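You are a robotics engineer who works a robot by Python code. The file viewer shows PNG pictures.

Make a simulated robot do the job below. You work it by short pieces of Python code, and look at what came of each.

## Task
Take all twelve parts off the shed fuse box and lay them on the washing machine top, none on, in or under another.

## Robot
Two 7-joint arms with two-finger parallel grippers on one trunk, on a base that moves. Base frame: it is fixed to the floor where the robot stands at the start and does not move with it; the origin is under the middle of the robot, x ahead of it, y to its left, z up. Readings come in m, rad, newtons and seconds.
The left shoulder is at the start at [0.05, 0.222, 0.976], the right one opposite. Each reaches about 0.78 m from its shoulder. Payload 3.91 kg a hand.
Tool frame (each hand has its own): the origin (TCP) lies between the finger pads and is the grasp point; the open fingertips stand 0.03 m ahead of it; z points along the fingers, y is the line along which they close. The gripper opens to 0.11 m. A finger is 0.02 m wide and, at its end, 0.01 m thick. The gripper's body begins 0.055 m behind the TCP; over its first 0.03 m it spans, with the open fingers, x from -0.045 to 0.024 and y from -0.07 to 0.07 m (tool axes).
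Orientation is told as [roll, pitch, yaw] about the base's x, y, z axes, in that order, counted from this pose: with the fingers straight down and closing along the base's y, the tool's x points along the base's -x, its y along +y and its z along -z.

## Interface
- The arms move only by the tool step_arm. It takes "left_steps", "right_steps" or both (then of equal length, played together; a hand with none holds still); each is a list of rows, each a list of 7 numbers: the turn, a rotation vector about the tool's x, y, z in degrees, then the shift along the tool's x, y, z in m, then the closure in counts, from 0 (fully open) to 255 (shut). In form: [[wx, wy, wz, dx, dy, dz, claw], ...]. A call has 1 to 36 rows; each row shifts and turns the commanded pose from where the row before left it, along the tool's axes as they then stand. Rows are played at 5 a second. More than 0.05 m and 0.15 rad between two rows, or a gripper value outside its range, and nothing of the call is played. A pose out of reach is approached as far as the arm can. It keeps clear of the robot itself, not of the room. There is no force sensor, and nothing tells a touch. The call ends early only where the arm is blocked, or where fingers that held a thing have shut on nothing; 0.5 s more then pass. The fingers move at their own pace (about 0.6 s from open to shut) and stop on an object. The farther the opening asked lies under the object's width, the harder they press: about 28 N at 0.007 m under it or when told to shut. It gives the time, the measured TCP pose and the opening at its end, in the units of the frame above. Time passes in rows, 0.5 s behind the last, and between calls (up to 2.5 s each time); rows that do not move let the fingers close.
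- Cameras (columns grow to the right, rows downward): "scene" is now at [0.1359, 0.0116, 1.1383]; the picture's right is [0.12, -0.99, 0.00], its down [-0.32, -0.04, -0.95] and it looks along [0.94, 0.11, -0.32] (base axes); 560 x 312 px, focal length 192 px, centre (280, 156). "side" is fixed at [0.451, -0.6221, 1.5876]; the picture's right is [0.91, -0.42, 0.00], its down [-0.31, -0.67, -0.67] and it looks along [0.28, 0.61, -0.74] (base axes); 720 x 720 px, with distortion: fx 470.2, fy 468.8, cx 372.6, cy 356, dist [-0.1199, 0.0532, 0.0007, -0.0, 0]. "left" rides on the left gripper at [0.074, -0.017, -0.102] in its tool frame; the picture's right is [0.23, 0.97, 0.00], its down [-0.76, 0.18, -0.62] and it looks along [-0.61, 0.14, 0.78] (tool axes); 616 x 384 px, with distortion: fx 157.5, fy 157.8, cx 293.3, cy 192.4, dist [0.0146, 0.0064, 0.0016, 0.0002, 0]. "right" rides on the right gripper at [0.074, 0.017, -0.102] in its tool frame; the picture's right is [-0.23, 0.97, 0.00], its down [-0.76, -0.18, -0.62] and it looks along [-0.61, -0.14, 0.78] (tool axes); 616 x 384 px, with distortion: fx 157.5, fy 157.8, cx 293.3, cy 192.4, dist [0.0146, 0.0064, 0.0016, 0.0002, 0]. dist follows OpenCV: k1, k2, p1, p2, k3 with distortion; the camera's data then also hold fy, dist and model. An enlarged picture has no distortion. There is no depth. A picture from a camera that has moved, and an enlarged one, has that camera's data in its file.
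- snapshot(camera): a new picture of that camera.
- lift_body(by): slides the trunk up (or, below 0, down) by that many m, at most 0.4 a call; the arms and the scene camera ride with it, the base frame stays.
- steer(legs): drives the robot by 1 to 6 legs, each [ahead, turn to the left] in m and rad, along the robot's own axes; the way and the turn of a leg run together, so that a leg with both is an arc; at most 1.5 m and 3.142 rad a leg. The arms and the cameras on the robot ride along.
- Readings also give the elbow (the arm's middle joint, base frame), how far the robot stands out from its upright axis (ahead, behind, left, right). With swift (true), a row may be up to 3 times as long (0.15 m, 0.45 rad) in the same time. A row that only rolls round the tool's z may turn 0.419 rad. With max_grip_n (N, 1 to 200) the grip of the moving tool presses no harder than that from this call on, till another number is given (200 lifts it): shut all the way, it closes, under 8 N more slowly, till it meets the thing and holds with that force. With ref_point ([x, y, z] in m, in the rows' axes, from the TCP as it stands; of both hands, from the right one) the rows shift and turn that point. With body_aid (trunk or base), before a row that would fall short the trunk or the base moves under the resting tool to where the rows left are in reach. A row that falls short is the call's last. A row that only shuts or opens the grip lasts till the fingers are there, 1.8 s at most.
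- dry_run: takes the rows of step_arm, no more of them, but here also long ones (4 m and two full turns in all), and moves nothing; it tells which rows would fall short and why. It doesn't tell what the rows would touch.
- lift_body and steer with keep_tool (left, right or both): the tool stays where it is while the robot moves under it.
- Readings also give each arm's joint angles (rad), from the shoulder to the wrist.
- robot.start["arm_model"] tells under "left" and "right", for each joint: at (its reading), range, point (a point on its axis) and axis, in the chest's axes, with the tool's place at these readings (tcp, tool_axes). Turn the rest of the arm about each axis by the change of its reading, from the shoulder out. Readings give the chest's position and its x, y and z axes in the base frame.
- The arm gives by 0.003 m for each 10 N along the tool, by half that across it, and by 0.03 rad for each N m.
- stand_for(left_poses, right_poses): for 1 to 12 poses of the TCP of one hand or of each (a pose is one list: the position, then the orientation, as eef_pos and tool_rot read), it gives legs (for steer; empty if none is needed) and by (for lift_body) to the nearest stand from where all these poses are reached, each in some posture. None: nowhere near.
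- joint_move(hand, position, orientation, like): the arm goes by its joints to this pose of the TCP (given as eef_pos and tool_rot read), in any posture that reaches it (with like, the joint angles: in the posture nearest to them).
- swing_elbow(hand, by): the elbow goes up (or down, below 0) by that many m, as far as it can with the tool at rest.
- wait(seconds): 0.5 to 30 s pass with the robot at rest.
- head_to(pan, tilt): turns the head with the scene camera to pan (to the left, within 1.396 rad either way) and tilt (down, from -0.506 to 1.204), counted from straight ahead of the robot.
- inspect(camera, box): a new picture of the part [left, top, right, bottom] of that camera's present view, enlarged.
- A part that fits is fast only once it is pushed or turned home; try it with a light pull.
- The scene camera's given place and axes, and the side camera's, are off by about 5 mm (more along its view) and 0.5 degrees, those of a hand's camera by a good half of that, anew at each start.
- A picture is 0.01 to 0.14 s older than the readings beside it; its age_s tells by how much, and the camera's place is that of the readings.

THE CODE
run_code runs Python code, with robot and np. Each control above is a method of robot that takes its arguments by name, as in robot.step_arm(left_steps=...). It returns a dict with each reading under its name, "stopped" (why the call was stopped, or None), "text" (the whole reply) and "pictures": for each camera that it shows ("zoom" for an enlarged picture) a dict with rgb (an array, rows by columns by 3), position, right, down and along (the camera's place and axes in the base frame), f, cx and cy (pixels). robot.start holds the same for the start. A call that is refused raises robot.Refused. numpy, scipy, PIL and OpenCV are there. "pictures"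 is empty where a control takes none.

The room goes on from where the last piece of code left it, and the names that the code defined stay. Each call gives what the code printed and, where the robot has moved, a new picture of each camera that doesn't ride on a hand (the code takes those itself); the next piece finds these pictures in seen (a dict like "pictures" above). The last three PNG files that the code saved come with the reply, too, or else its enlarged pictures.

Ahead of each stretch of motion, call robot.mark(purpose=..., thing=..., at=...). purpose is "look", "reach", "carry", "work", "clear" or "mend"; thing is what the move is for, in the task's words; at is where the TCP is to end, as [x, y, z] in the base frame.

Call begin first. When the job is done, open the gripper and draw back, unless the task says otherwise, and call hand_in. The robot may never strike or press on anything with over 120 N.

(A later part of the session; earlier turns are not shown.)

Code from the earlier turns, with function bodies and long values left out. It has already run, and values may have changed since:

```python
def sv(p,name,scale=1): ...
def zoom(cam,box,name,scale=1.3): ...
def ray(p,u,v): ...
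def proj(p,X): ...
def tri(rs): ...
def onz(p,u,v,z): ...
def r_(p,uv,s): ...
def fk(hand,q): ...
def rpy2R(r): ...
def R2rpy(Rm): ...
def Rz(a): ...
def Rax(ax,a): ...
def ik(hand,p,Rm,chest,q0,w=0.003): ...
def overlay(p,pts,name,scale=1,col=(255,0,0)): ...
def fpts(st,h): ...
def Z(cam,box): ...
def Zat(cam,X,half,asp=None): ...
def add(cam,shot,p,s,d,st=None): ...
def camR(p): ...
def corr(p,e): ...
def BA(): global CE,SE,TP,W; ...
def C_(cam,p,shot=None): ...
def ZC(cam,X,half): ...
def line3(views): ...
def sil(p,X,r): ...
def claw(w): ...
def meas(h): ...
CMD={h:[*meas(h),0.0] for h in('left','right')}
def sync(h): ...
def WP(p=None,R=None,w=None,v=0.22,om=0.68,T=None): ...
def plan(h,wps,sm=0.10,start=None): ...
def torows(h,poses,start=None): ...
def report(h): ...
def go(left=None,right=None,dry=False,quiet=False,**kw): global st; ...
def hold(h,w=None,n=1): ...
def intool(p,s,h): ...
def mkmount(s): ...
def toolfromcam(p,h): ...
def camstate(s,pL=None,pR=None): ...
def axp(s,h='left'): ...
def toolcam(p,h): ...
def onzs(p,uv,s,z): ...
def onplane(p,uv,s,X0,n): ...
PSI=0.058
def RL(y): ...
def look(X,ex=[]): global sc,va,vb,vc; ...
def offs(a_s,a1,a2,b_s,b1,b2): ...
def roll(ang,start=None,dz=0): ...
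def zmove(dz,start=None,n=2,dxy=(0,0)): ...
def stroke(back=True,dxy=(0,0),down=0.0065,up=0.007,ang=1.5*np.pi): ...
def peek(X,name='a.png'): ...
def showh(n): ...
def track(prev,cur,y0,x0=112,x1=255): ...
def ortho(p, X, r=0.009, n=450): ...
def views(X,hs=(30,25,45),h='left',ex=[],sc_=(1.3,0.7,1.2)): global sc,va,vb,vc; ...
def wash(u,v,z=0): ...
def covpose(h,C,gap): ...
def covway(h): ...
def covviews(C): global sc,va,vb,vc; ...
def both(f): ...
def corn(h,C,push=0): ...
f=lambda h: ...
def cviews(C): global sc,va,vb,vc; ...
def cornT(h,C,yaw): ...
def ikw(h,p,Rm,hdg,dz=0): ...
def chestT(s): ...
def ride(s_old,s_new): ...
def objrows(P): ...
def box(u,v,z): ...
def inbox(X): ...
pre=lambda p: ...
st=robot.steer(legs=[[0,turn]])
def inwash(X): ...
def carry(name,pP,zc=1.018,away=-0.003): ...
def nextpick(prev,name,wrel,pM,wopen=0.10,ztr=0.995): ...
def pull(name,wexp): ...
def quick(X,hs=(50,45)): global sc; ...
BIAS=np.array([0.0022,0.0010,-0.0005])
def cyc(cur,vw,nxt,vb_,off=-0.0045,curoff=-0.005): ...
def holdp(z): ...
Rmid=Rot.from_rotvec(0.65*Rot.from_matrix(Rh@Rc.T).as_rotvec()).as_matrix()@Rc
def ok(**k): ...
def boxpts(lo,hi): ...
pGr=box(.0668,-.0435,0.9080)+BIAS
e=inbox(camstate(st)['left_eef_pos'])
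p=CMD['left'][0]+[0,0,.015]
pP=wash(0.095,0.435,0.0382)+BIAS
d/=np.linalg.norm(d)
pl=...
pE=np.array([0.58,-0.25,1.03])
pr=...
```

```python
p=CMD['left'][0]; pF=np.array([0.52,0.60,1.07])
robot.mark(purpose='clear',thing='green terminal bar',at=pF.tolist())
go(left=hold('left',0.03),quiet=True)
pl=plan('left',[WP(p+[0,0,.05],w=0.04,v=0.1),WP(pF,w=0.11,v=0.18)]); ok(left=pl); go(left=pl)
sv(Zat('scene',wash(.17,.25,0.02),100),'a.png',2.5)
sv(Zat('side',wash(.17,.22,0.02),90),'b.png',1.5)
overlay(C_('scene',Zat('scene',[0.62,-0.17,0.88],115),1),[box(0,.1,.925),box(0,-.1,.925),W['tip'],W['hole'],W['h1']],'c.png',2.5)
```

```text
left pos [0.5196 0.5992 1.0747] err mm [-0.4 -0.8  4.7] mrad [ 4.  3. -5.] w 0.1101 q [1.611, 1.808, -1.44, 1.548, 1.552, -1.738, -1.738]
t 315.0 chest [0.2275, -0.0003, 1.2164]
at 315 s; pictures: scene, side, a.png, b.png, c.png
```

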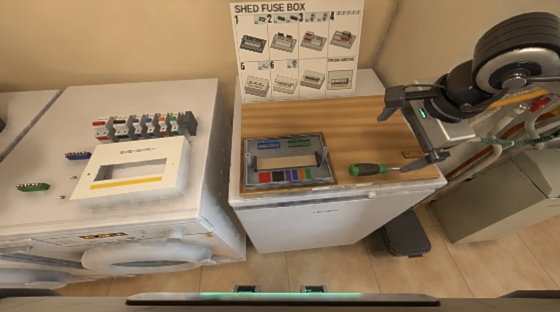

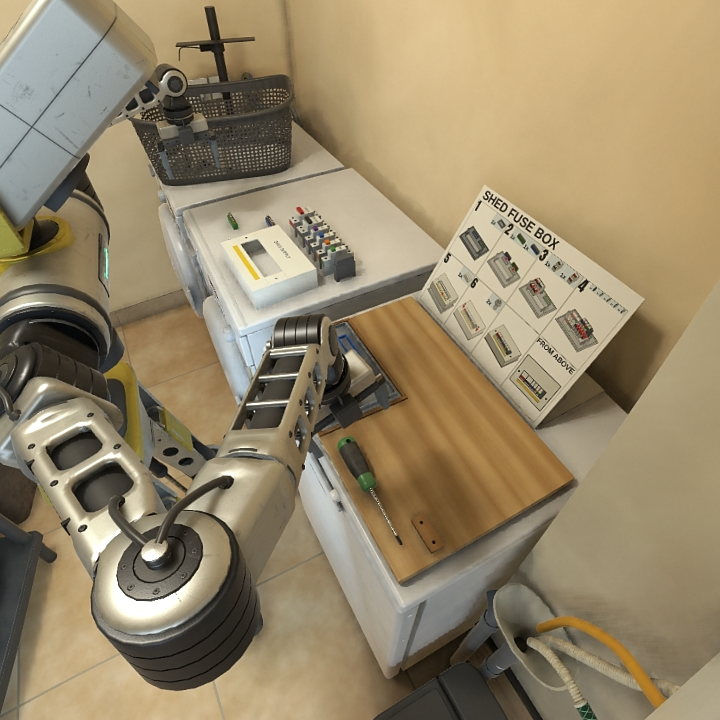

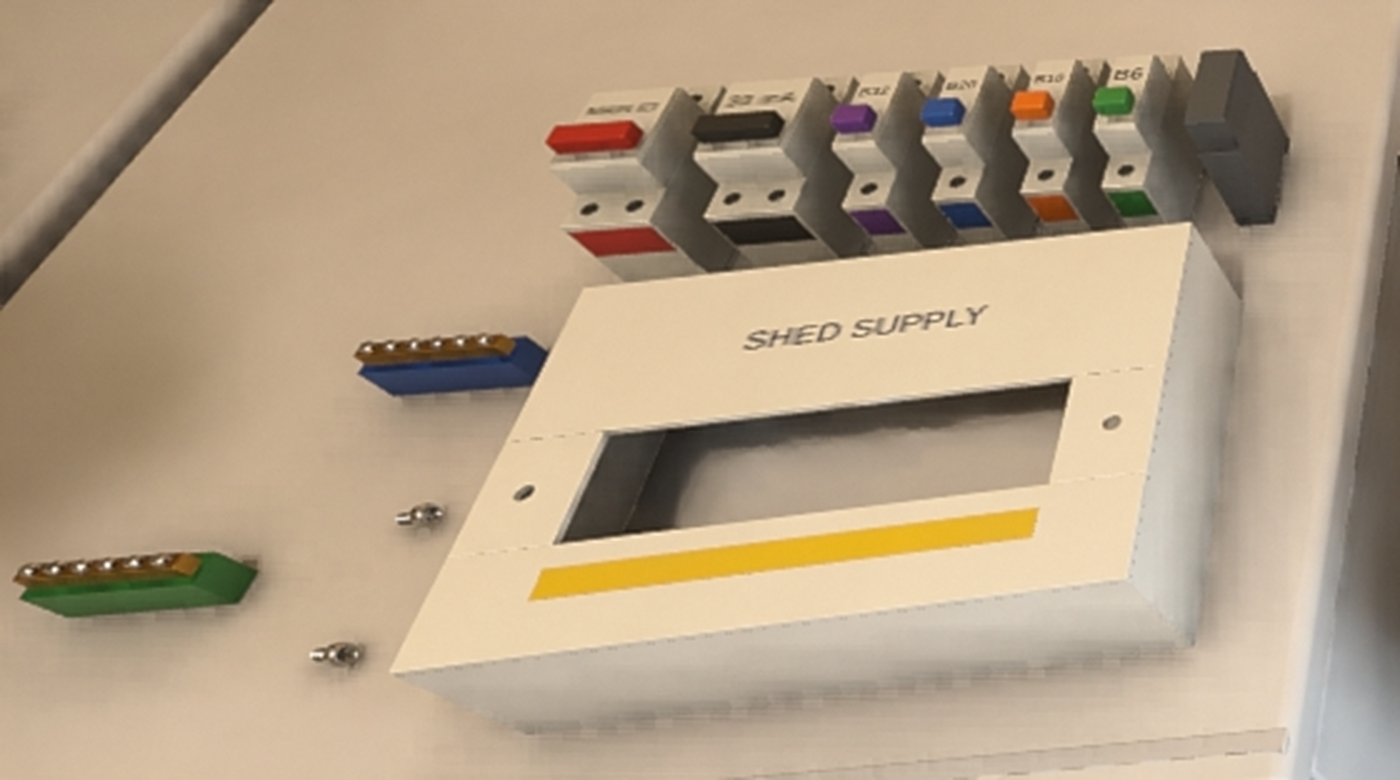

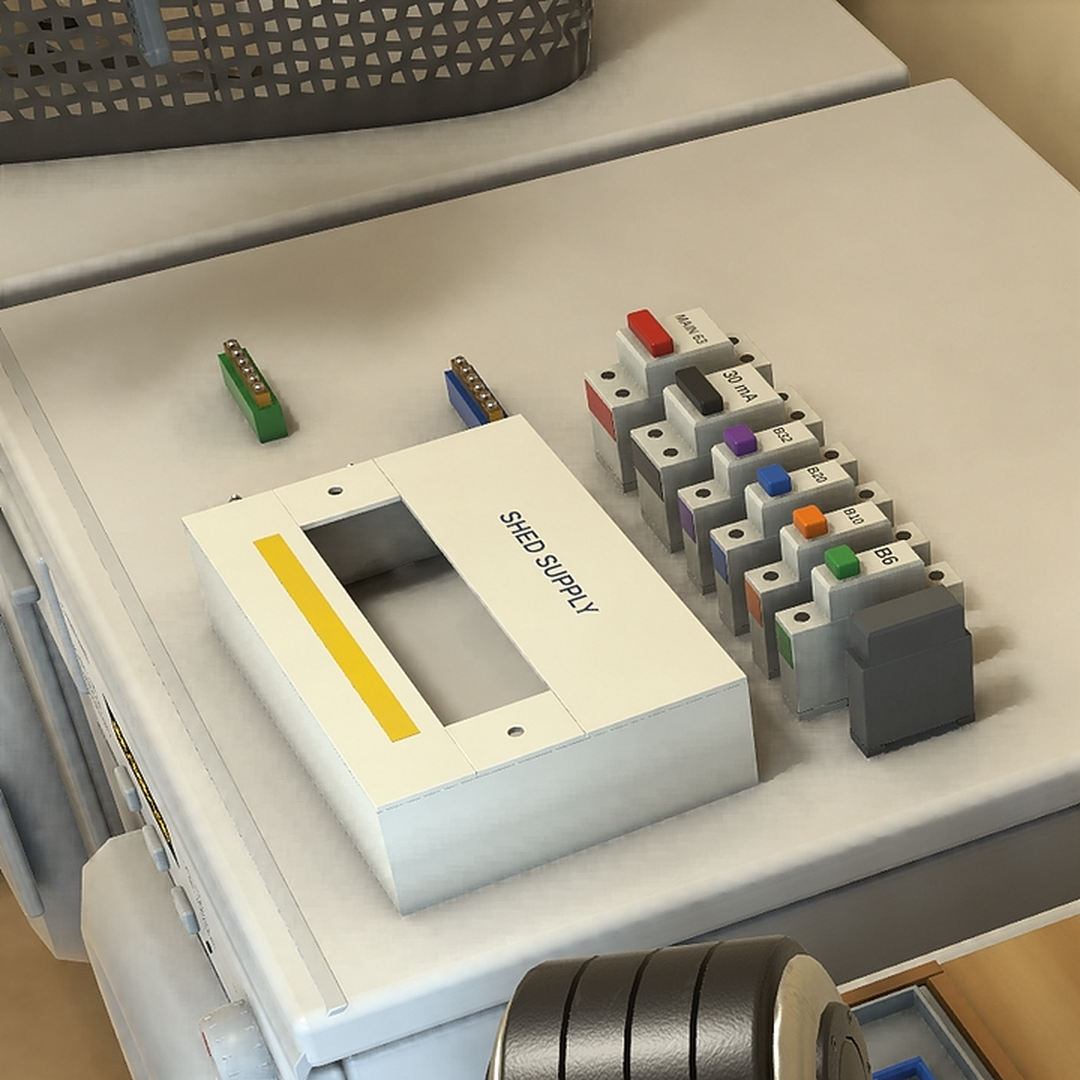

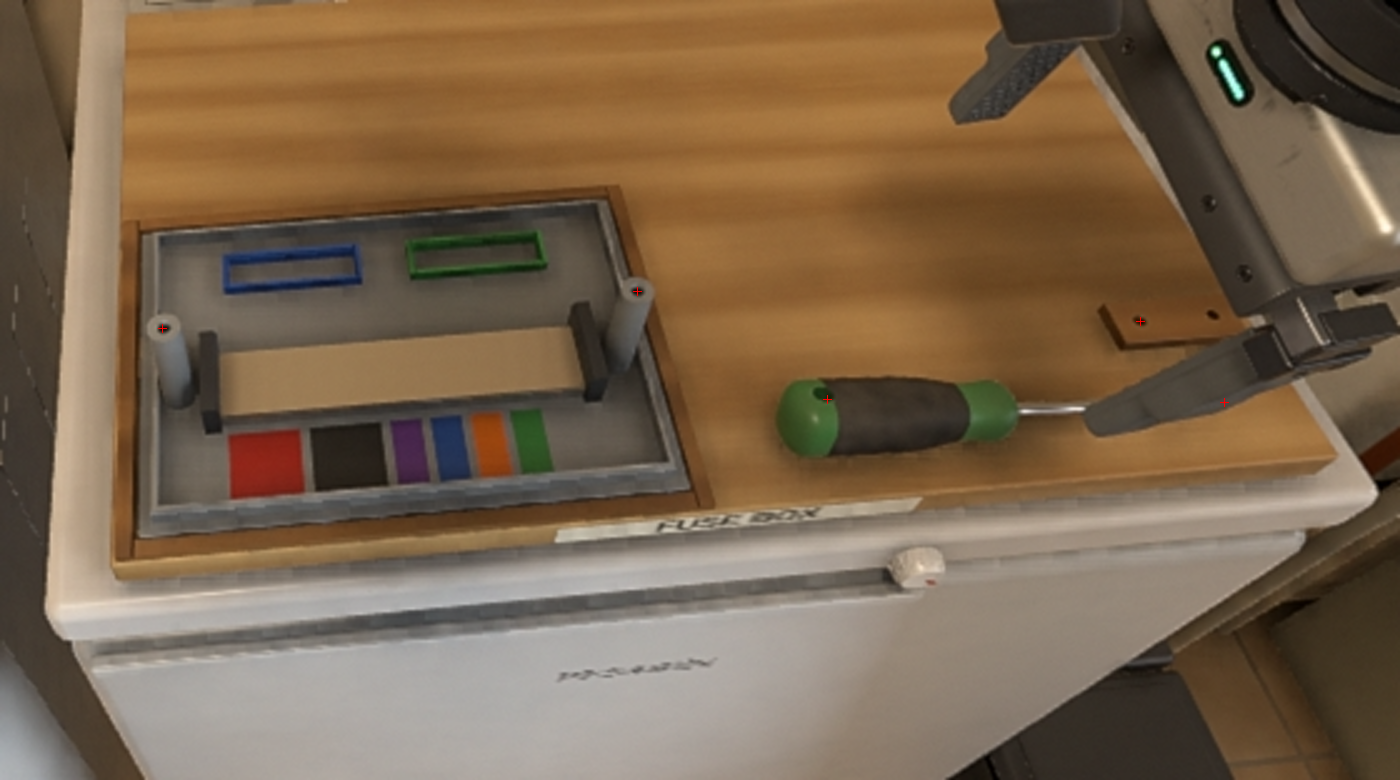

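Request:
hand_in()

```text
Handed in.
```

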